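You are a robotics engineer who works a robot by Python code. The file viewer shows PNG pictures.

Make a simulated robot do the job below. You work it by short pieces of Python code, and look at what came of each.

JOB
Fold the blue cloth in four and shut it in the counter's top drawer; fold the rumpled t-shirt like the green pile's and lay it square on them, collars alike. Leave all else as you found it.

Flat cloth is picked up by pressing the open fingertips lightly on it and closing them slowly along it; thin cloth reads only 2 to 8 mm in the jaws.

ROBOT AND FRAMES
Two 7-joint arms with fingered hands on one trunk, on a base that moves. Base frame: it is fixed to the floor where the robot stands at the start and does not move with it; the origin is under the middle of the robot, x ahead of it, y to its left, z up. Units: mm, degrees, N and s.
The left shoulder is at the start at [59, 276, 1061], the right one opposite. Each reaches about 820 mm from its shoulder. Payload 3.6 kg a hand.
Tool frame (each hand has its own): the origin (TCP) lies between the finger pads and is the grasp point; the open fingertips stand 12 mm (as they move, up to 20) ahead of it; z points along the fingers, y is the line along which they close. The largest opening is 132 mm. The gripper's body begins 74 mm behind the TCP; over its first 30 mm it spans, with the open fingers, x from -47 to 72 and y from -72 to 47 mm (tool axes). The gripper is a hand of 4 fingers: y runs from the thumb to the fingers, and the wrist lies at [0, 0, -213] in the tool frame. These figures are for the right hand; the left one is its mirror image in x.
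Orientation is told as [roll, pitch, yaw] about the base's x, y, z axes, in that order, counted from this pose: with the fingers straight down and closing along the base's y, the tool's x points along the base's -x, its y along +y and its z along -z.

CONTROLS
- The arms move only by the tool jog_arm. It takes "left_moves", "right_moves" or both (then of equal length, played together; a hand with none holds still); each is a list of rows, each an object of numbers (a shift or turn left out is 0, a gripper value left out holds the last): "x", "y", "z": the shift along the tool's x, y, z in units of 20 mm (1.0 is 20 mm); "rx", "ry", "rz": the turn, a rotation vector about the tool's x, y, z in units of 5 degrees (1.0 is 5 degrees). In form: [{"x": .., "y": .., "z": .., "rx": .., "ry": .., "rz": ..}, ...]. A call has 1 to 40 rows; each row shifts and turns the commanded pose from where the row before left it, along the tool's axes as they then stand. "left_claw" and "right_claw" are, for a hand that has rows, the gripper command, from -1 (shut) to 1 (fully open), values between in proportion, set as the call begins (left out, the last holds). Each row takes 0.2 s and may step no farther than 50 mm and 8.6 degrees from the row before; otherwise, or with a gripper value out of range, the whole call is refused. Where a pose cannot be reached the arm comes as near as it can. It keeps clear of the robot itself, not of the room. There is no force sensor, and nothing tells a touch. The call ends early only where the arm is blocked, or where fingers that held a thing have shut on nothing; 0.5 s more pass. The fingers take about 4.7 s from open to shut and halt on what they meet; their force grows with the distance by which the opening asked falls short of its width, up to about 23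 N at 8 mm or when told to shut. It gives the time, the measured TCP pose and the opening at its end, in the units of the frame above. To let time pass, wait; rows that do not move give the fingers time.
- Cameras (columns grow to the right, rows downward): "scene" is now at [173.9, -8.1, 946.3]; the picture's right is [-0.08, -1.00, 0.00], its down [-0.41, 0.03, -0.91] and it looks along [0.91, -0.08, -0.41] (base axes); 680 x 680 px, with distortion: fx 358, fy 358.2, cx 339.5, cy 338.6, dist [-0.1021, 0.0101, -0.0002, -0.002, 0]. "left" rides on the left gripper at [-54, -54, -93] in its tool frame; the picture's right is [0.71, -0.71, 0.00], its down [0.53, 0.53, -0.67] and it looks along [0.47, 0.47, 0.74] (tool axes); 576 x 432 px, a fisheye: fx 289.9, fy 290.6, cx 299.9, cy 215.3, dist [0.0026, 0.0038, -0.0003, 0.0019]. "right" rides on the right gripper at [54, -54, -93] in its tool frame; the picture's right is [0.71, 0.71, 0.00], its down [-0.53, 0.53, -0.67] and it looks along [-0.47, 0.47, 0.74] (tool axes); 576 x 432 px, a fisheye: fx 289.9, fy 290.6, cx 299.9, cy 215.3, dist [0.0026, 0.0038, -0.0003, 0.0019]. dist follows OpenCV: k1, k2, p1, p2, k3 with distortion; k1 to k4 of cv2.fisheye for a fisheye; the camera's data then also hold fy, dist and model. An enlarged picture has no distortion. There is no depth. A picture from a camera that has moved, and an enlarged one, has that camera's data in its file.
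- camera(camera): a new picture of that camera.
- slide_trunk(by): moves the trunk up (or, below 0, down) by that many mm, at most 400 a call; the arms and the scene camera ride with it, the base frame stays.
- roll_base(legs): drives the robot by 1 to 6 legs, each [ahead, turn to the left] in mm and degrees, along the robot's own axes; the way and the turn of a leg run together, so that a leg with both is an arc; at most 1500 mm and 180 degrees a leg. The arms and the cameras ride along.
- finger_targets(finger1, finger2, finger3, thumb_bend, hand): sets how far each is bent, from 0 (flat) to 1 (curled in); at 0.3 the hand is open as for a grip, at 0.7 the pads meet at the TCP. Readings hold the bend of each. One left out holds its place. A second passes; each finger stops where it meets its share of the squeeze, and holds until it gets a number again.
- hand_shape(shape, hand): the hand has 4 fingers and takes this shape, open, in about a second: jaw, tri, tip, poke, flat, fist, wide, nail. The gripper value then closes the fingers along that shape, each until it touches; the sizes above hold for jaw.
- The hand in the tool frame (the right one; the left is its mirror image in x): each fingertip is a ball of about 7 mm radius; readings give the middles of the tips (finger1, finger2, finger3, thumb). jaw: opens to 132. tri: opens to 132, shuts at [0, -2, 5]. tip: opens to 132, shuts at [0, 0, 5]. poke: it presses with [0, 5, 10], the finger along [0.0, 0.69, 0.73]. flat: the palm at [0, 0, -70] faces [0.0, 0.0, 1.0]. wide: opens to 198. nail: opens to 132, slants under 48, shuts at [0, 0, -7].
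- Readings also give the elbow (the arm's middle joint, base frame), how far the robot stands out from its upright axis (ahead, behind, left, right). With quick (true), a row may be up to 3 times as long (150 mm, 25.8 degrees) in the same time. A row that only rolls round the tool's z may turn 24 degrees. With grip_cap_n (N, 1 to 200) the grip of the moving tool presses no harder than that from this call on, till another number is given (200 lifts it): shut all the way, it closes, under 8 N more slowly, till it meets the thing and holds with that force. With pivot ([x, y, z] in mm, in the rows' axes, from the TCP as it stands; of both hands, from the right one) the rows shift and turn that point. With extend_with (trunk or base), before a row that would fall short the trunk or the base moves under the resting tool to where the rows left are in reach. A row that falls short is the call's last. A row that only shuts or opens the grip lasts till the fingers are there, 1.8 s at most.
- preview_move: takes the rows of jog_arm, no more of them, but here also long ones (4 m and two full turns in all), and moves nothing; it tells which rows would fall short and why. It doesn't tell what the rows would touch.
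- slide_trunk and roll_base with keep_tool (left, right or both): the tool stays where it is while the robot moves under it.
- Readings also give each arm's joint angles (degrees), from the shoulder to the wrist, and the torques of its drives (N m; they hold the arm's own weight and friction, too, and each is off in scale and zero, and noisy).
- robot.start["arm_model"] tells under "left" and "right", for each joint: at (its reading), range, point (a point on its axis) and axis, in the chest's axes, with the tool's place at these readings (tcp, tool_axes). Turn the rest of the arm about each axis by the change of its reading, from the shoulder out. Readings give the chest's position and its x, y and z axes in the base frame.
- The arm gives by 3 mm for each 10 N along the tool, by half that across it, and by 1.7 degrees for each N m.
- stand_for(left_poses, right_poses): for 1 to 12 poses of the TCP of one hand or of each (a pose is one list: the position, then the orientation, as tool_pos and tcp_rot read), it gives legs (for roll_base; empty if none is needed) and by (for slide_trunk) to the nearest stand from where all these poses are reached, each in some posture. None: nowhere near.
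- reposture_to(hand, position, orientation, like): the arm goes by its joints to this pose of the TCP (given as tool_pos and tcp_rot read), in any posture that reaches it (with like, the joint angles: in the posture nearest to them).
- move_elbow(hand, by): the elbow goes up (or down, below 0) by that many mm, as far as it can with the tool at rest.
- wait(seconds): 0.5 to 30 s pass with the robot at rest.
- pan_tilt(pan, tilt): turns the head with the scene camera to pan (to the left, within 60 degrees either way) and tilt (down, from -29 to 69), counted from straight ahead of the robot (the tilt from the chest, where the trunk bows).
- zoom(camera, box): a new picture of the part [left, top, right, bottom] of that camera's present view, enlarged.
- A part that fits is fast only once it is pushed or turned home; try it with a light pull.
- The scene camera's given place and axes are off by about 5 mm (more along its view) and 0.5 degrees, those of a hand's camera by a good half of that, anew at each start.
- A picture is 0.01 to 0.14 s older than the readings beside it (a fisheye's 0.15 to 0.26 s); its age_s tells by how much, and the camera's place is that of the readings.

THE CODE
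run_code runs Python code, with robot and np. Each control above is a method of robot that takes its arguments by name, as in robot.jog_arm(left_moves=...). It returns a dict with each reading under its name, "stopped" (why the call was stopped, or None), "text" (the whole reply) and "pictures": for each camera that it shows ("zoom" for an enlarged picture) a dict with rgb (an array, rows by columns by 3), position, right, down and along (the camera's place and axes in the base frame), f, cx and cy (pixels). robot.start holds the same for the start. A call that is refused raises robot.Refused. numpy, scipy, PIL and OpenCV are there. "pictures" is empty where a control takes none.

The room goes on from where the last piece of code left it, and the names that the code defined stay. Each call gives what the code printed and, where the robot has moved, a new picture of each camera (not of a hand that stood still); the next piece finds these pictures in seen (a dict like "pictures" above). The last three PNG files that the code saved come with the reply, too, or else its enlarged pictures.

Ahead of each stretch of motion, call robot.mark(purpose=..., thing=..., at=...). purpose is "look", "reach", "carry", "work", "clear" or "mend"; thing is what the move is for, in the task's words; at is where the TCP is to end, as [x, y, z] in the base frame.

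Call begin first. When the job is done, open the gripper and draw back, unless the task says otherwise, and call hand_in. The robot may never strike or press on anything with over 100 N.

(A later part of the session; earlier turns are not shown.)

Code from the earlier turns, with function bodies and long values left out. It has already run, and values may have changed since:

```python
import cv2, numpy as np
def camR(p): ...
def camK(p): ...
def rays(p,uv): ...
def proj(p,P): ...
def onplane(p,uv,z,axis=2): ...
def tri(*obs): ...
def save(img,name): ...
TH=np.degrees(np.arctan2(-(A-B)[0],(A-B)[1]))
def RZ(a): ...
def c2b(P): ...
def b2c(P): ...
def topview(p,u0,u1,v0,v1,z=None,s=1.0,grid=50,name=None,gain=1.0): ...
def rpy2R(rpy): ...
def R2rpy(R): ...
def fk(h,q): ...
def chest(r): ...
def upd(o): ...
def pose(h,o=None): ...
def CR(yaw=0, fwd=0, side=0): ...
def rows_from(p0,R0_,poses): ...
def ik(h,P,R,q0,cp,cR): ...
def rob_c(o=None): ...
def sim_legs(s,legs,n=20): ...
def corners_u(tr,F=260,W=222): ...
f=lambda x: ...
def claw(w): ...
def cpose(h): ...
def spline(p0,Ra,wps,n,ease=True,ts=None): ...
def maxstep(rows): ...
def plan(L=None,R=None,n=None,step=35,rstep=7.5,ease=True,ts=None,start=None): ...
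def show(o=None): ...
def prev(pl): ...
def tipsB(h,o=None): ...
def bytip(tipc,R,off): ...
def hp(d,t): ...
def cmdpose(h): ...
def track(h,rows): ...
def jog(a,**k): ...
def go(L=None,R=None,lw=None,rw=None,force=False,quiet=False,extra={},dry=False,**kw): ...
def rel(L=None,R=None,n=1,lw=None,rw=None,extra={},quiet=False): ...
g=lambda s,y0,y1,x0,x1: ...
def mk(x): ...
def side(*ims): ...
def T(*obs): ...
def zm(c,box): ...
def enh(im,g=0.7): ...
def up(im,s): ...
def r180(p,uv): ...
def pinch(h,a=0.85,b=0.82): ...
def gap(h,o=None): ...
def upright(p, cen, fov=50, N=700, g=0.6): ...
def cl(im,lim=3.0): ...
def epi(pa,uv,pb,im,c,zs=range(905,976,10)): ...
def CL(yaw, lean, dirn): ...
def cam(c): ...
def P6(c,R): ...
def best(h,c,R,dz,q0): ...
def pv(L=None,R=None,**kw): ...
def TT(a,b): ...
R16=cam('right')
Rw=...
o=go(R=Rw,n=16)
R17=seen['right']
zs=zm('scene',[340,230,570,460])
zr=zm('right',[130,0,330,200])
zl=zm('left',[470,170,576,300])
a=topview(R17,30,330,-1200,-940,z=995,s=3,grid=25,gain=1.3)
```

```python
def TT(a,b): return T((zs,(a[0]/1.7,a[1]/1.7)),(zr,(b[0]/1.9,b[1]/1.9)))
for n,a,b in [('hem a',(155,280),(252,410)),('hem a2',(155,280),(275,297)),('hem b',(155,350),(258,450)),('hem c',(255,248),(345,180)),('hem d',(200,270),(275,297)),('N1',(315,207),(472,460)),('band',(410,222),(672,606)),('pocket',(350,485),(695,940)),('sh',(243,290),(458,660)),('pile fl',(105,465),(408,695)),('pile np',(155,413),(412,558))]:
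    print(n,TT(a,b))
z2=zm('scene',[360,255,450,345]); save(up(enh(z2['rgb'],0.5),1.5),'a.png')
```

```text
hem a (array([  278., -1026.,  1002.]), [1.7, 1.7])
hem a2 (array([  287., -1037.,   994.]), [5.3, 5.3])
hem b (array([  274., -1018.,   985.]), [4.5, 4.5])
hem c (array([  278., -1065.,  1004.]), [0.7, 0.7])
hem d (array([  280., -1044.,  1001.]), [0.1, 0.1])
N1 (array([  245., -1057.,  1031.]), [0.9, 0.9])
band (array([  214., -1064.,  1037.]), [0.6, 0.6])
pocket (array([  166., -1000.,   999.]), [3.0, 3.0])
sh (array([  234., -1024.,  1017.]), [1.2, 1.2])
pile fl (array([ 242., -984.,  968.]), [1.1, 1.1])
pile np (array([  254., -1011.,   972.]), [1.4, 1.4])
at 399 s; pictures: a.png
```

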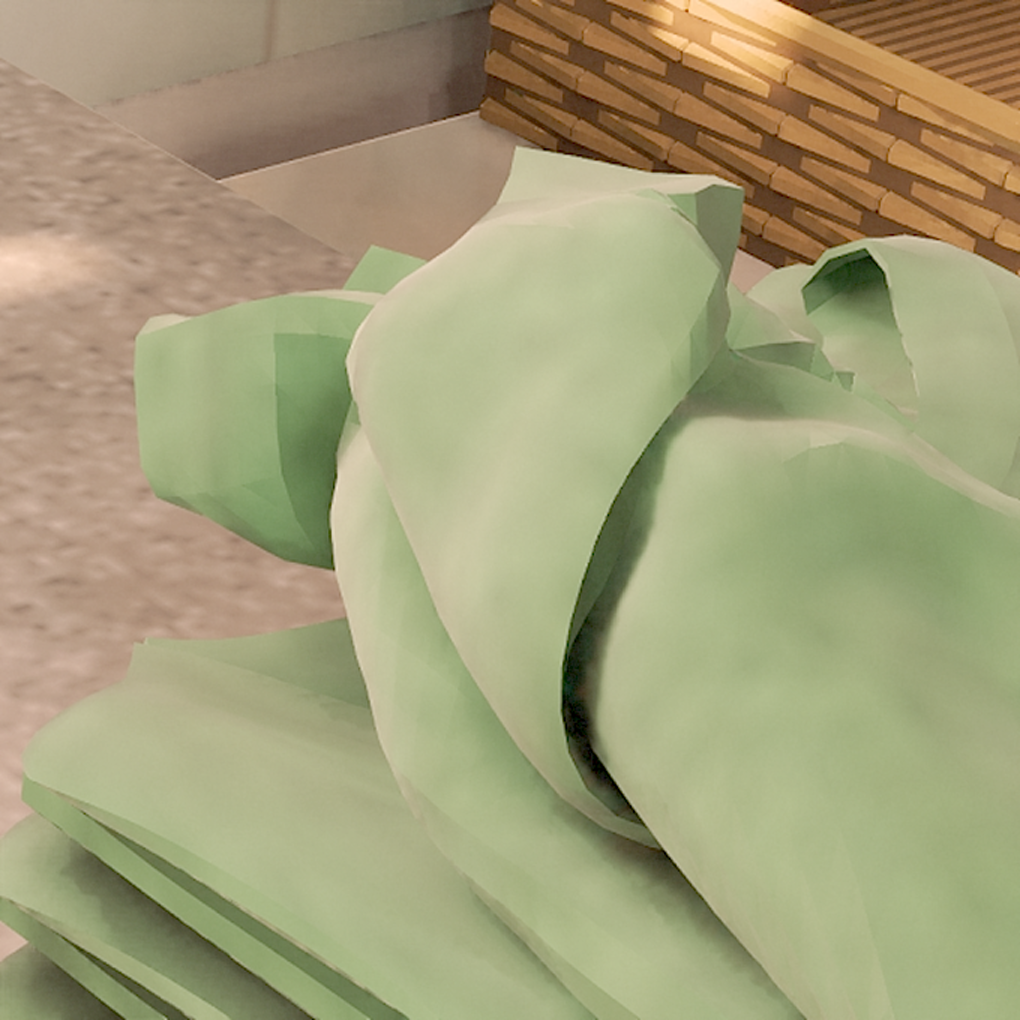

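```python
robot.mark(purpose='mend',thing="folded t-shirt: pleated hem corner",at=c2b([272,-1026,996]).round().tolist())
RH=CL(-25,35,-115)
def back(c,R,d): return tuple(np.array(c,float)-RZ(-TH)@R[:,2]*d)
tgt=(272,-1026,996)
Rw=[((230,-1035,1105),CL(40,12,-115)),(back(tgt,RH,75),CL(-15,28,-115)),(back(tgt,RH,38),RH)]
print(pv(R=Rw+[(tgt,RH),((270,-1000,988),CL(-20,45,-110))]))
o=go(R=Rw,rw=38,n=16)
zr=zm('right',[180,60,400,280]); zs=zm('scene',[330,220,470,360]); save(side(up(enh(zr['rgb'],0.75),1.6),up(enh(zs['rgb'],0.5),1.35)),'a.png')
```

```text
['every row is in reach']
19 rows
left c [ 120.1 -400.4 1199.4] rpy [-0.1 -0.2 75. ] tip w 39.4 q [68.4, 73.6, -50.9, 122.9, -81.3, 98.3, 49.5] 
    tips [[-96.1, 0.2, -9.8], [-0.3, 27.0, 4.9], [95.8, 0.2, -9.8], [1.2, -26.8, 5.0]] bend [0.05, 0.58, 0.05, 0.58] tq [10.58, 5.08, 5.41, -1.76, -0.03, -0.11, -0.16]
right c [  280.9 -1005.3  1025. ] rpy [-34.7  -0.  -24.7] tip w 37.6 q [71.0, 30.0, -74.0, 51.8, 65.0, -107.3, -30.7] 
    tips [[96.0, 0.5, -10.1], [0.7, 25.8, 4.6], [-96.1, -0.2, -9.8], [0.4, -25.4, 4.7]] bend [0.05, 0.59, 0.05, 0.59] tq [17.98, 4.2, 4.31, 0.23, 0.09, -0.17, -0.16]
stopped None clock 403.1 chest [-249.8 -688.4 1332.7] robot [-249.1 -686.8    0.3]
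at 403 s; pictures: scene, right, a.png
```

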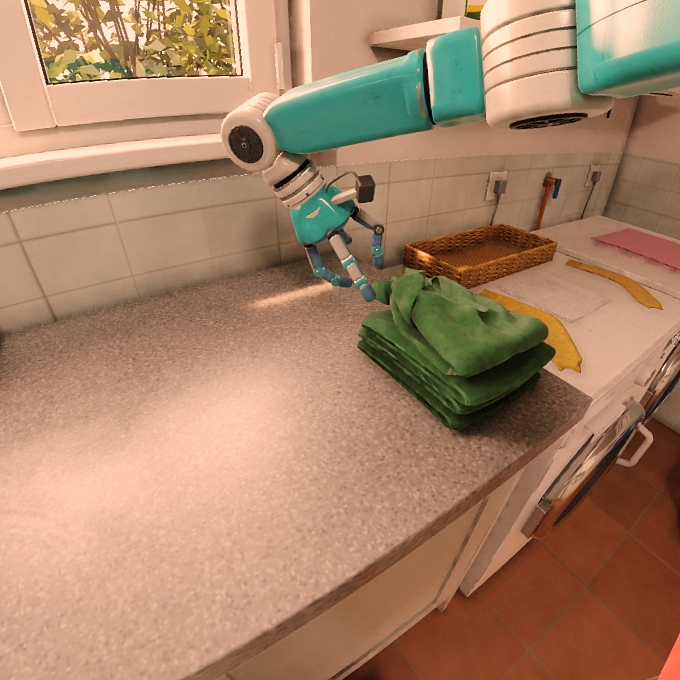

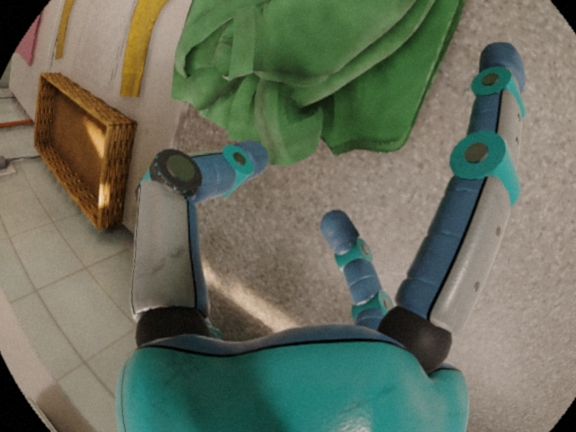

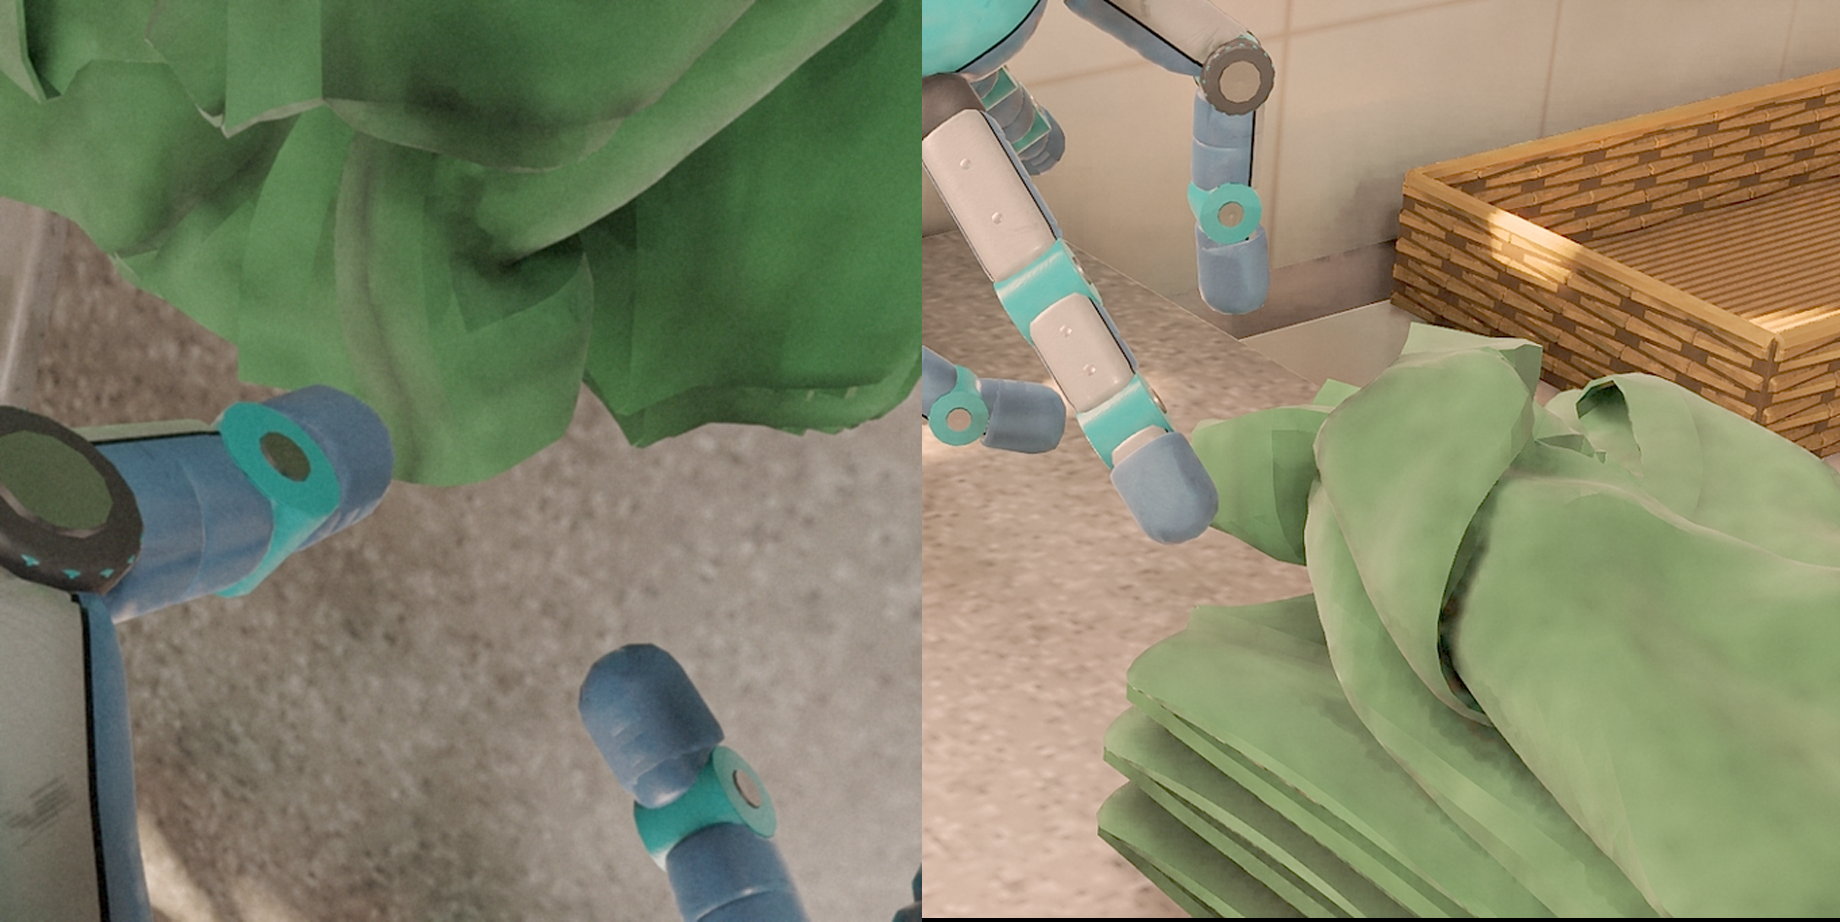

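```python
def TT(a,b): return T((z2,(a[0]/1.5,a[1]/1.5)),(zr,(b[0]/1.6,b[1]/1.6)))
for n,a,b in [('top end',(137,337),(440,485)),('bot end',(157,497),(568,425)),('bot root',(333,568),(590,280)),('flap',(215,308),(240,380)),('ridge',(372,247),(115,258)),('N1',(515,148),(225,137)),('pile np',(147,640),(637,447))]:
    print(n,TT(a,b))
```

```text
top end (array([  281., -1028.,   999.]), [2.1, 2.1])
bot end (array([  267., -1021.,   984.]), [0.7, 0.7])
bot root (array([  246., -1031.,   979.]), [1.8, 1.8])
flap (array([  284., -1054.,  1001.]), [11.2, 11.2])
ridge (array([  273., -1069.,  1013.]), [11.3, 11.3])
N1 (array([  247., -1057.,  1031.]), [0.3, 0.3])
pile np (array([  267., -1017.,   963.]), [2.2, 2.2])
at 403 s; pictures: none, as the robot has not moved
```

```python
RH=CR(-8,-10,-33); tgt=(265,-1026,996)
o=go(R=[(back(tgt,RH,18),CR(-12,-10,-33)),(tgt,RH)],n=6)
zr=zm('right',[180,60,400,280]); zs=zm('scene',[330,220,470,360]); save(side(up(enh(zr['rgb'],0.75),1.6),up(enh(zs['rgb'],0.5),1.35)),'a.png')
```

```text
6 rows
left c [ 120.  -400.1 1199.4] rpy [-0.1 -0.2 75. ] tip w 39.4 q [68.4, 73.6, -50.9, 122.8, -81.3, 98.3, 49.5] 
    tips [[-96.1, 0.2, -9.8], [-0.3, 27.0, 4.9], [95.8, 0.2, -9.8], [1.2, -26.8, 5.0]] bend [0.05, 0.58, 0.05, 0.58] tq [9.96, 5.18, 5.66, -1.64, 0.0, -0.17, -0.14]
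right c [  265.  -1025.2   994.1] rpy [-33.9   4.9  -9.5] tip w 37.6 q [66.8, 35.6, -76.4, 63.1, 62.8, -102.8, -40.5] 
    tips [[96.0, 0.5, -10.1], [0.7, 25.8, 4.6], [-96.1, -0.2, -9.8], [0.4, -25.4, 4.7]] bend [0.05, 0.59, 0.05, 0.59] tq [17.36, 5.19, 5.33, 0.08, 0.05, -0.07, -0.14]
stopped None clock 404.6 chest [-249.9 -688.2 1332.7] robot [-249.1 -686.8    0.3]
at 405 s; pictures: scene, right, a.png
```

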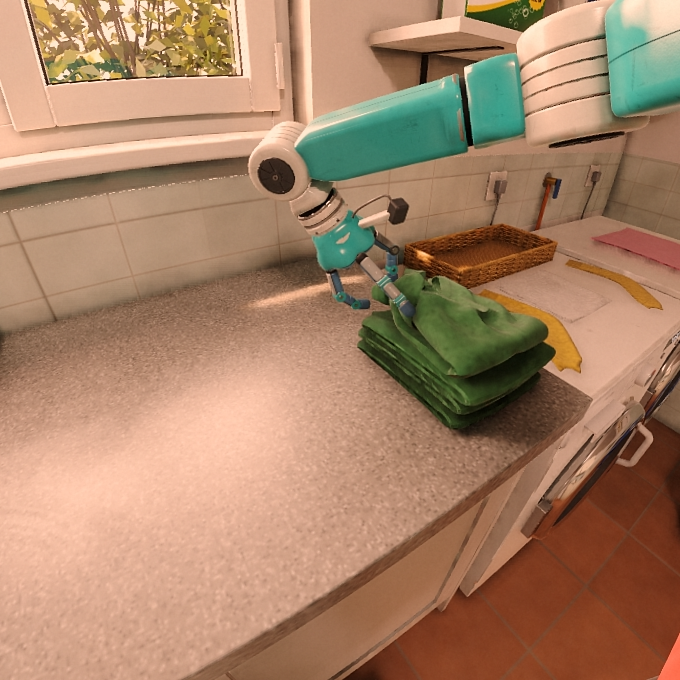

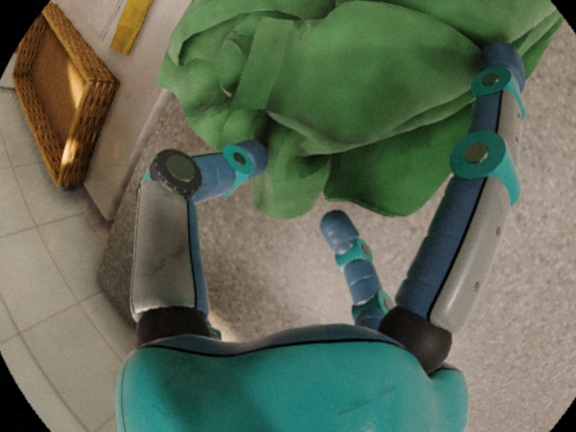

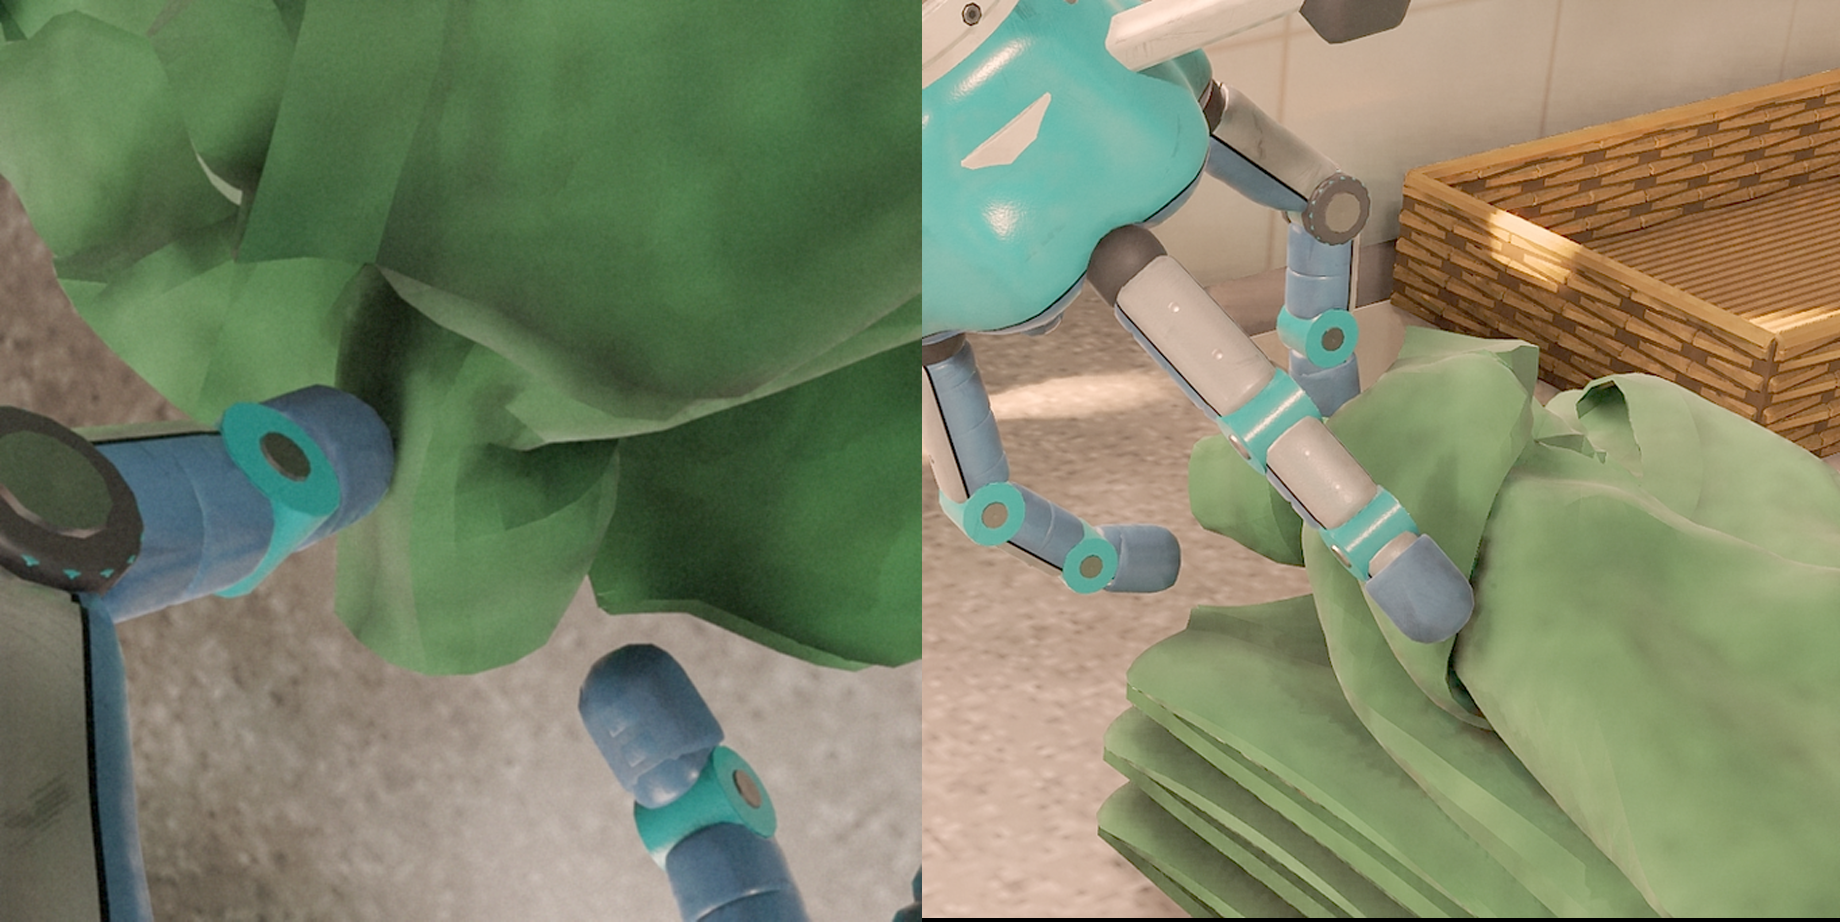

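```python
rel(R=[-2,-1,-2],n=6,rw=8,quiet=True)
pinch('right'); print(gap('right'))
if gap('right')[0]>10:
    robot.mark(purpose='mend',thing="folded t-shirt: draw the hem's pleat out",at=c2b([260,-996,988]).round().tolist())
    o=go(R=[((262,-1010,992),CR(-6,-10,-38)),((259,-996,988),CR(-4,-10,-43))],n=8)
    print(gap('right'))
zr=zm('right',[140,0,440,300]); zs=zm('scene',[330,220,570,460]); save(side(up(enh(zr['rgb'],0.75),1.6),up(enh(zs['rgb'],0.5),1.35)),'a.png')
```

```text
(12.9, [-0.2, 0.2, 2.8])
8 rows
left c [ 119.9 -400.2 1199.4] rpy [-0.1 -0.2 75. ] tip w 39.4 q [68.4, 73.6, -50.9, 122.8, -81.3, 98.3, 49.5] 
    tips [[-96.1, 0.2, -9.8], [-0.3, 27.0, 4.9], [95.8, 0.2, -9.8], [1.2, -26.8, 5.0]] bend [0.05, 0.58, 0.05, 0.58] tq [10.29, 5.08, 5.23, -1.42, 0.01, -0.14, -0.1]
right c [ 259.2 -995.3  986.9] rpy [-43.2   6.2  -6.4] fingers w 84.2 q [68.2, 26.9, -81.5, 57.5, 59.0, -107.4, -40.5] 
    tips [[97.8, -0.1, -11.4], [-0.2, 6.7, 2.2], [-101.0, -0.2, -14.0], [-0.1, -6.2, 3.3]] bend [0.01, 0.71, 0.0, 0.68] tq [16.74, 3.57, 4.49, -0.09, 0.03, -0.08, -0.14]
stopped None clock 409.7 chest [-249.9 -688.3 1332.7] robot [-249.1 -686.8    0.3]
(12.9, [-0.2, 0.2, 2.8])
at 410 s; pictures: scene, right, a.png
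```

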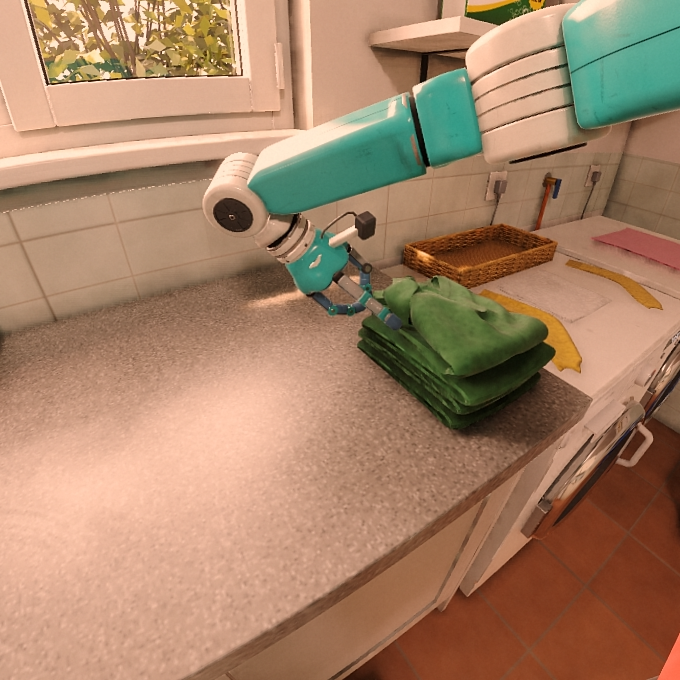

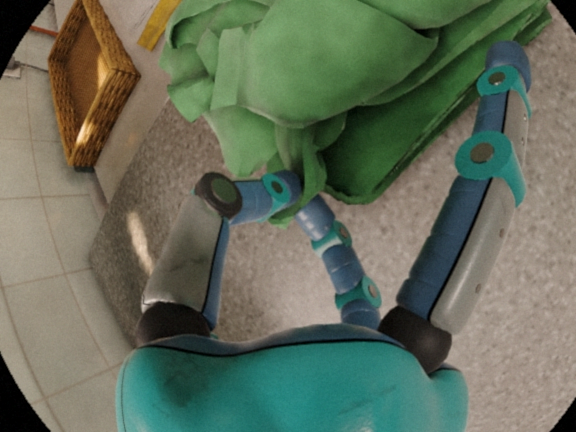

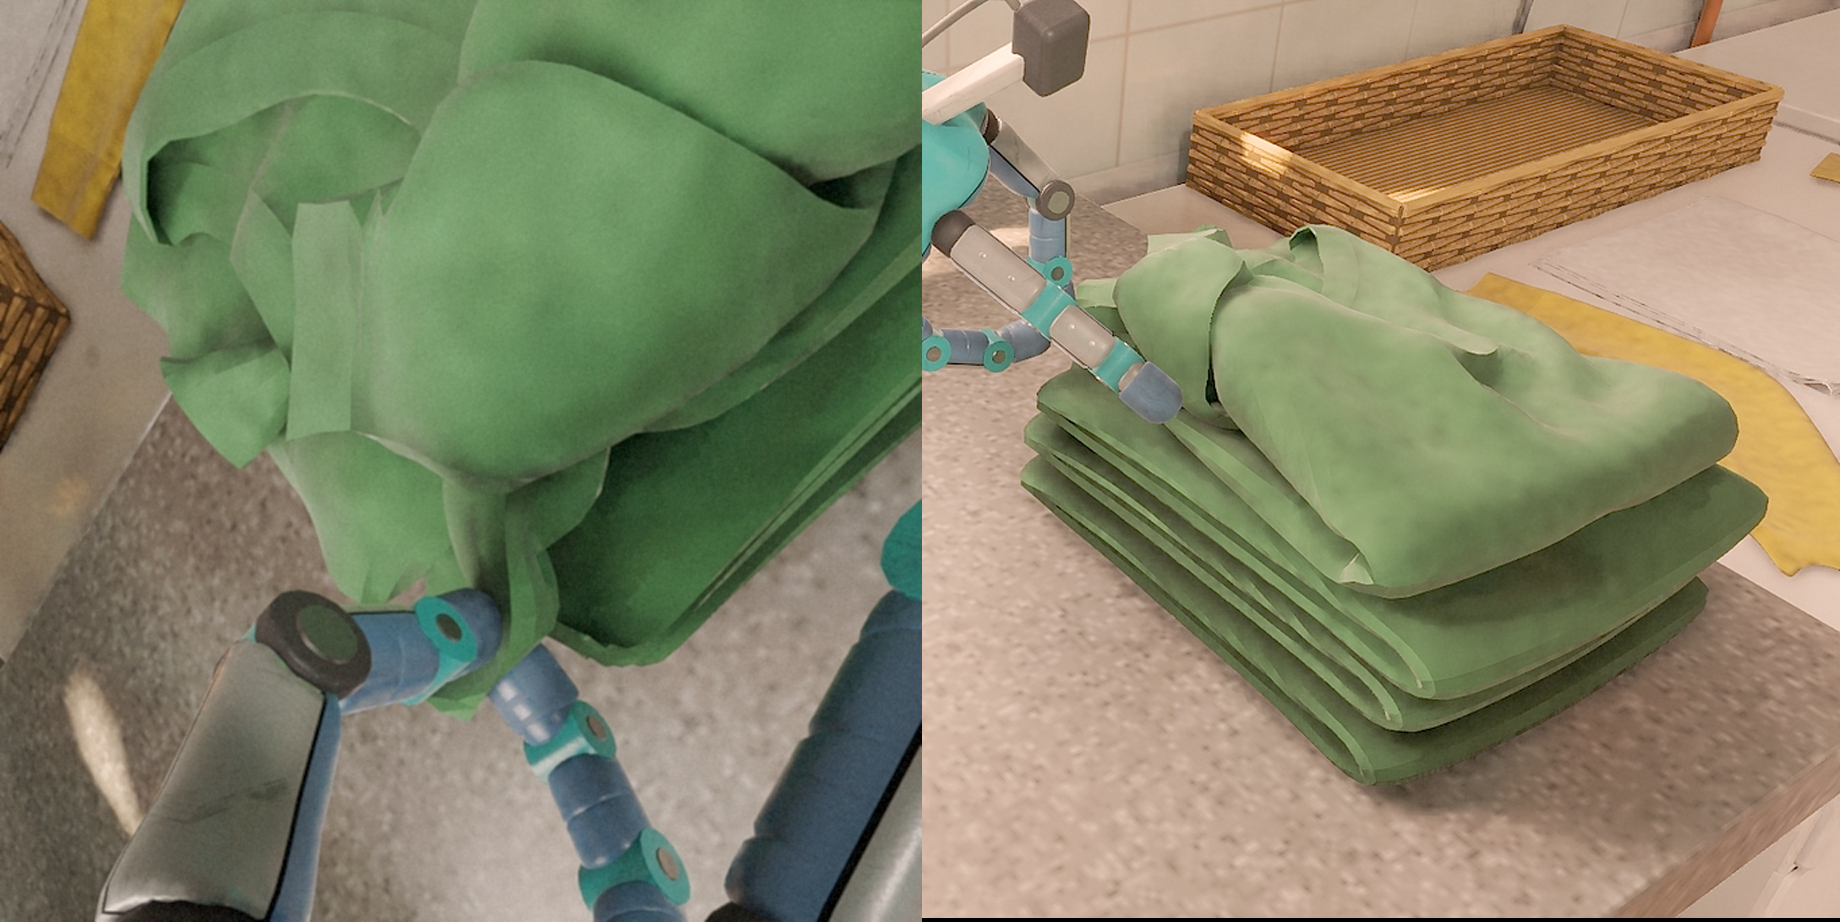

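```python
R18=seen['right']
a=topview(R18,130,330,-1180,-940,z=995,s=4,grid=20,gain=1.3); save(a,'a.png')
zl=zm('left',[470,170,576,300]); save(up(enh(zl['rgb'],0.8),1.5),'b.png')
```

```text
at 414 s; pictures: a.png, b.png
```

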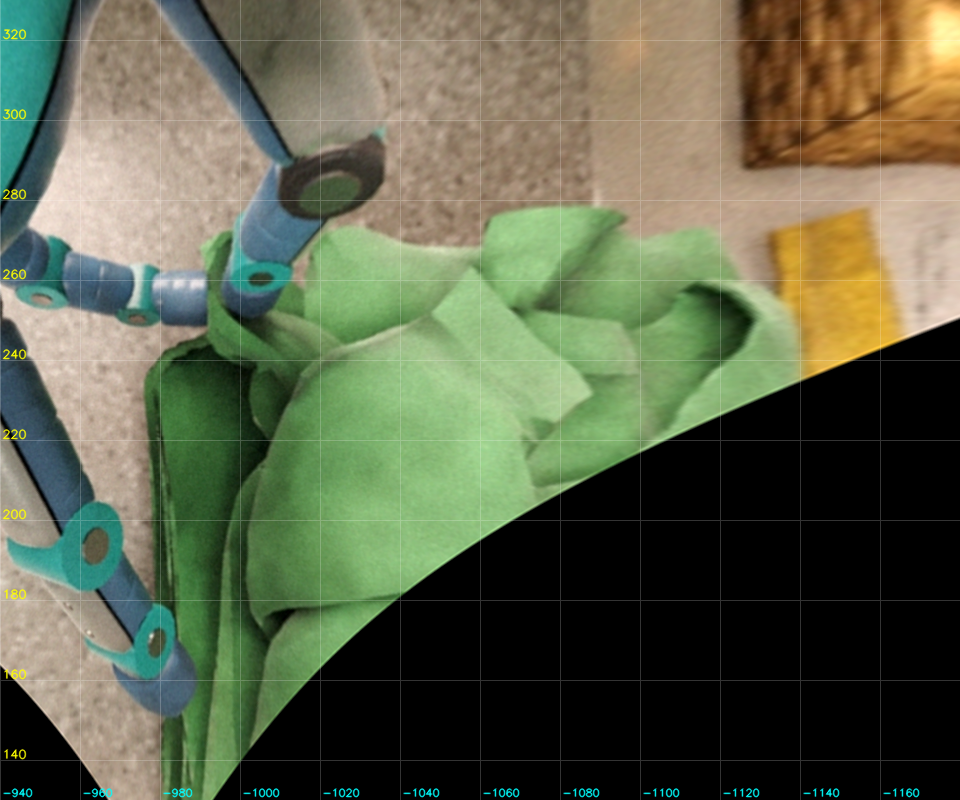

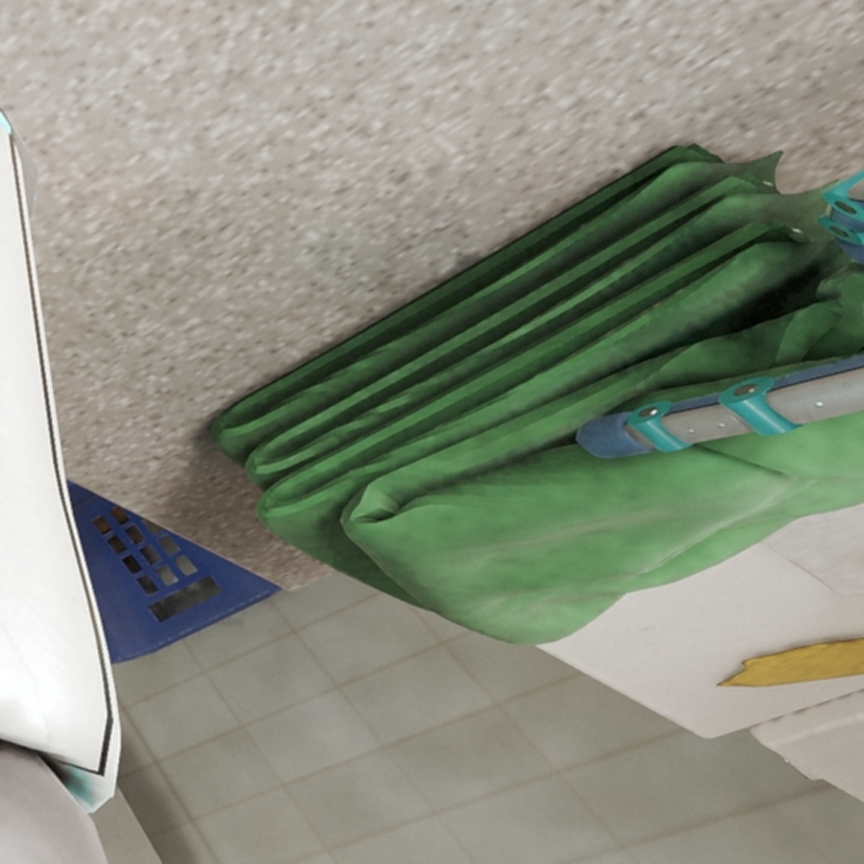

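```python
o=go(R=[((262,-984,983),CR(-4,-10,-45))],n=4,quiet=True)
robot.mark(purpose='clear',thing="folded t-shirt: let go of the hem",at=c2b([235,-1040,1085]).round().tolist())
rel(R=[0,0,0],n=3,rw=26,quiet=True)
Rw=[((266,-965,1003),CR(-4,-10,-42)),((260,-980,1055),CR(10,-5,-25)),((232,-1045,1090),CR(45,0,0))]
o=go(R=Rw,n=12,rw=30)
R19=cam('right')
zr=zm('right',[130,0,430,280]); zs=zm('scene',[340,230,570,460]); save(up(enh(zs['rgb'],0.5),1.7),'a.png'); save(up(enh(zr['rgb'],0.75),1.9),'b.png')
a=topview(R19,30,330,-1200,-940,z=1000,s=3,grid=25,gain=1.3); save(a,'c.png')
```

```text
12 rows
left c [ 119.7 -400.4 1199.6] rpy [-0.1 -0.2 75. ] tip w 39.4 q [68.3, 73.6, -51.0, 122.9, -81.4, 98.3, 49.5] 
    tips [[-96.1, 0.2, -9.8], [-0.3, 27.0, 4.9], [95.8, 0.2, -9.8], [1.2, -26.8, 5.0]] bend [0.05, 0.58, 0.05, 0.58] tq [10.69, 4.97, 5.32, -1.4, -0.04, -0.11, -0.11]
right c [  231.3 -1044.3  1088.1] rpy [ 0.  -0.5 45.1] tip w 31.0 q [62.7, 67.4, -62.8, 94.6, 86.6, -85.2, -95.4] 
    tips [[95.9, -0.5, -8.7], [-0.5, 22.3, 5.6], [-97.1, -0.8, -10.2], [-0.9, -22.8, 4.8]] bend [0.06, 0.61, 0.05, 0.61] tq [14.42, 5.43, 6.25, -0.19, 0.22, 0.24, -0.06]
stopped None clock 421.3 chest [-250.5 -688.6 1333.6] robot [-249.  -686.8    0.3]
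at 421 s; pictures: scene, right, a.png, b.png, c.png
```

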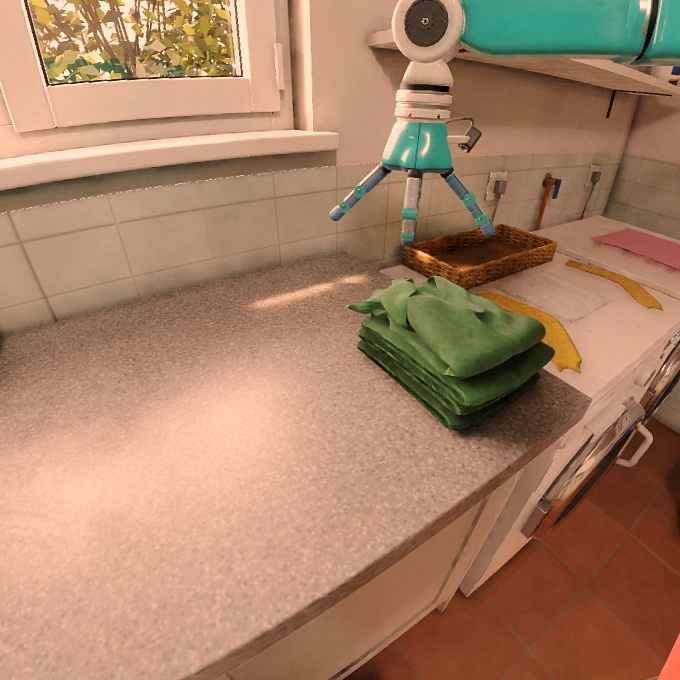

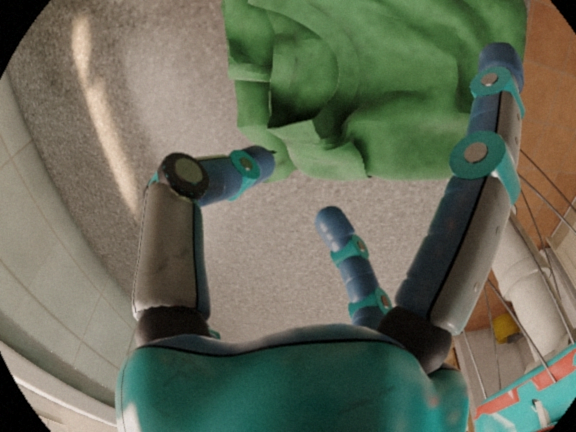

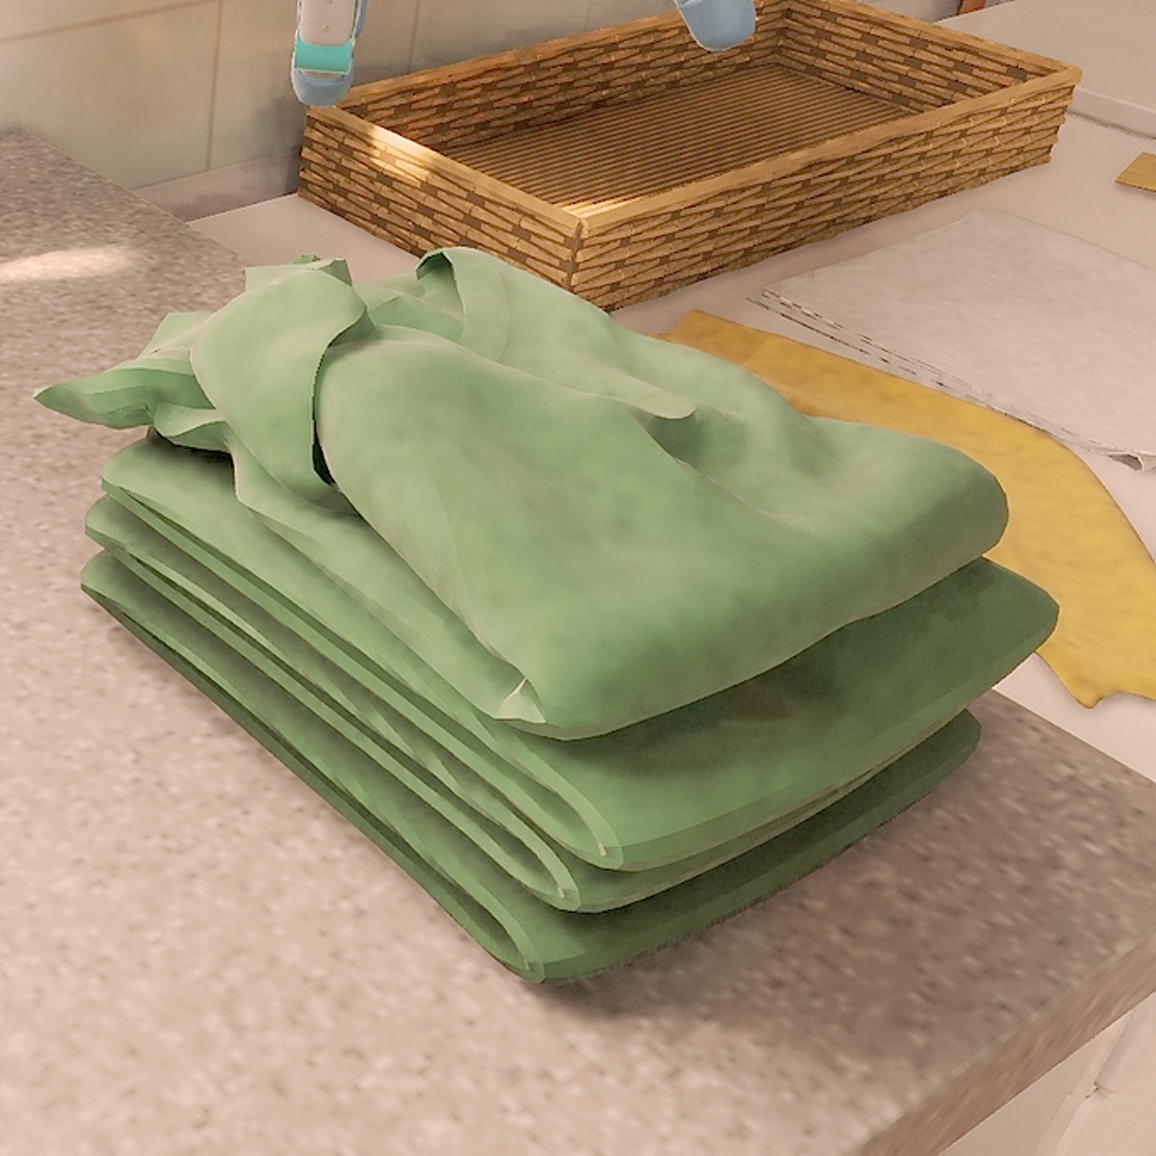

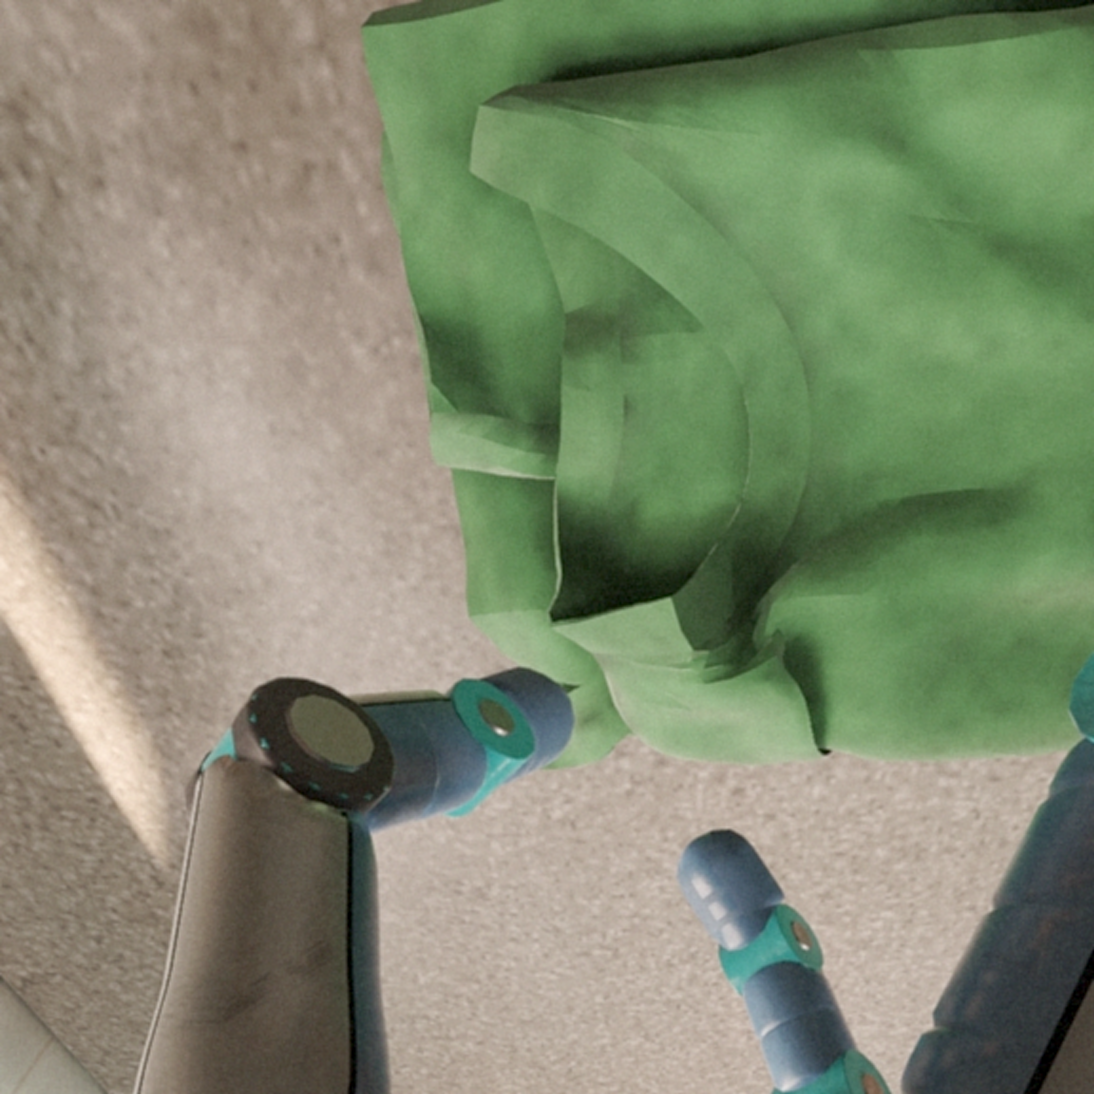

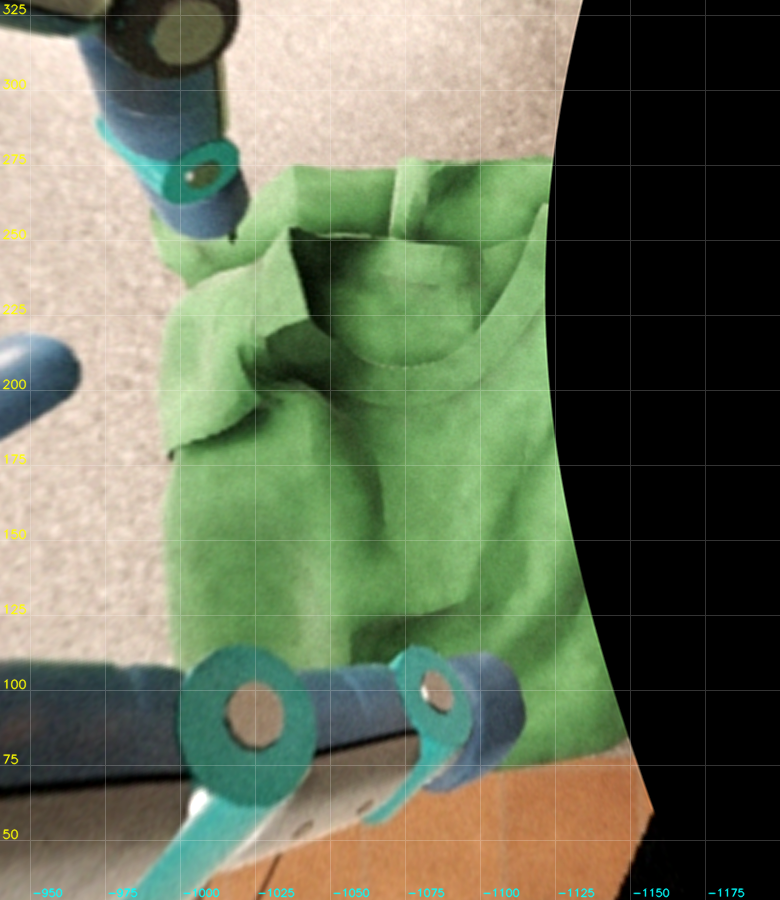

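```python
def TT(a,b): return T((zs,(a[0]/1.7,a[1]/1.7)),(zr,(b[0]/1.9,b[1]/1.9)))
for n,a,b in [('N1',(245,267),(552,620)),('band',(345,260),(672,598)),('N2',(415,275),(470,172)),('N2b',(430,253),(530,205)),('ridge',(168,313),(468,612)),('pocket',(325,482),(822,750)),('pocket top',(365,310),(778,635))]:
    print(n,TT(a,b))
zl=zm('left',[470,170,576,300]); save(up(enh(zl['rgb'],0.8),1.5),'b.png')
zr2=zm('right',[380,0,560,200]); save(up(enh(zr2['rgb'],0.75),1.5),'a.png')
```

```text
N1 (array([  253., -1041.,  1014.]), [1.9, 1.9])
band (array([  225., -1052.,  1025.]), [0.9, 0.9])
N2 (array([  264., -1121.,   989.]), [0.3, 0.3])
N2b (array([  252., -1116.,  1002.]), [1.0, 1.0])
ridge (array([  278., -1033.,   991.]), [1.6, 1.6])
pocket (array([ 174., -999.,  998.]), [4.5, 4.5])
pocket top (array([  202., -1041.,  1022.]), [2.4, 2.4])
at 421 s; pictures: b.png, a.png
```

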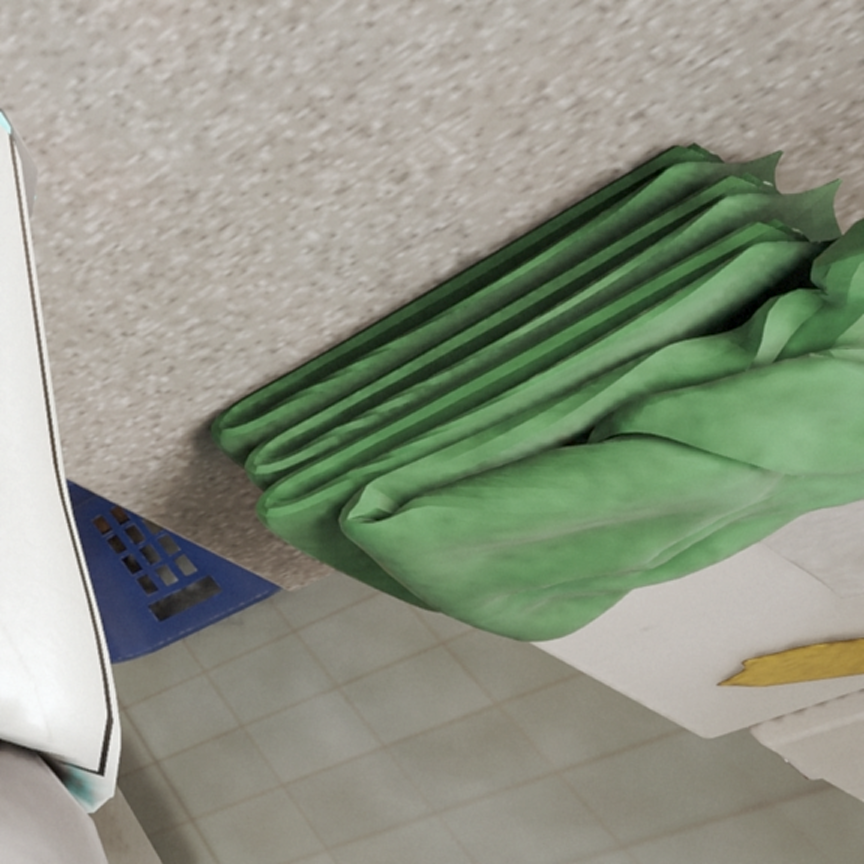

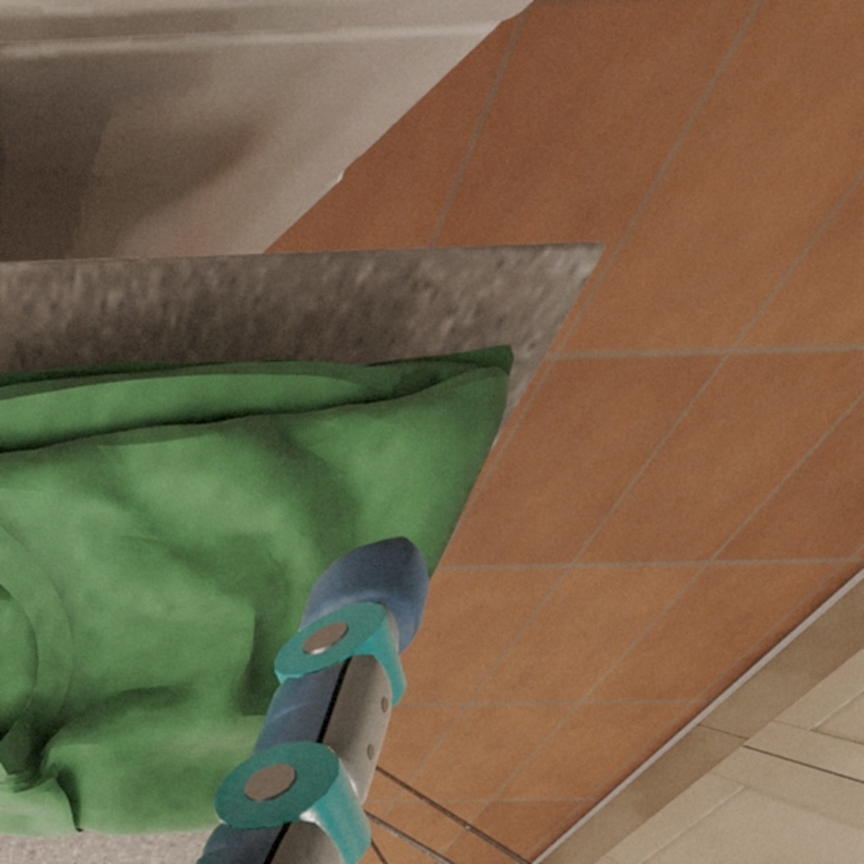

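```python
def TL(a,b): return T((zs,(a[0]/1.7,a[1]/1.7)),(zl,(b[0]/1.5,b[1]/1.5)))
for n,a,b in [('mine',(540,718),(342,520)),('top',(618,858),(259,508)),('mid',(575,898),(248,465)),('bot',(542,975),(213,432)),('top far',(103,475),(790,240)),('mid far',(86,522),(745,195)),('bot far',(81,580),(690,160))]:
    print(n,TL(a,b))
def TR(a,b): return T((zs,(a[0]/1.7,a[1]/1.7)),(zr2,(b[0]/1.5,b[1]/1.5)))
print('mine R',TR((1005,510),(505,375)),'top R',TR((1057,610),(511,350)))
```

```text
mine (array([  82., -988.,  983.]), [3.2, 3.2])
top (array([  59., -994.,  957.]), [2.9, 2.9])
mid (array([  67., -996.,  936.]), [3.4, 3.4])
bot (array([  66., -989.,  916.]), [2.8, 2.8])
top far (array([ 252., -990.,  961.]), [0.6, 0.6])
mid far (array([ 257., -987.,  940.]), [0.7, 0.7])
bot far (array([ 258., -987.,  918.]), [1.1, 1.1])
mine R (array([   77., -1151.,   989.]), [0.3, 0.3]) top R (array([   59., -1160.,   965.]), [0.2, 0.2])
at 421 s; pictures: none, as the robot has not moved
```

```python
robot.mark(purpose='mend',thing="folded t-shirt: raised left neck point",at=c2b([243,-1043,1014]).round().tolist())
o=go(R=[((240,-1044,1052),CR(5,0,0)),((243,-1043,1014),CR(-15,0,0))],rw=26,n=9)
zr=zm('right',[180,60,400,280]); zs=zm('scene',[330,200,490,360]); save(side(up(enh(zr['rgb'],0.75),1.6),up(enh(zs['rgb'],0.5),1.35)),'a.png')
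```

```text
10 rows
left c [ 119.9 -400.3 1199.4] rpy [-0.1 -0.2 75. ] tip w 39.4 q [68.3, 73.6, -51.0, 122.9, -81.4, 98.3, 49.5] 
    tips [[-96.1, 0.2, -9.8], [-0.3, 27.0, 4.9], [95.8, 0.2, -9.8], [1.2, -26.8, 5.0]] bend [0.05, 0.58, 0.05, 0.58] tq [10.45, 5.29, 5.18, -1.79, -0.02, -0.07, -0.12]
right c [  243.2 -1041.6  1012. ] rpy [  0.1   0.1 -14.7] tip w 25.7 q [56.2, 60.2, -63.1, 86.9, 79.7, -80.2, -38.3] 
    tips [[94.3, 0.8, -6.6], [-0.2, 19.6, 5.2], [-93.4, 0.1, -5.8], [0.0, -19.9, 4.9]] bend [0.07, 0.62, 0.08, 0.62] tq [14.56, 6.66, 6.04, 0.45, 0.26, 0.23, -0.17]
stopped None clock 423.7 chest [-250.1 -688.4 1333.6] robot [-249.1 -686.8    0.3]
at 424 s; pictures: scene, right, a.png
```

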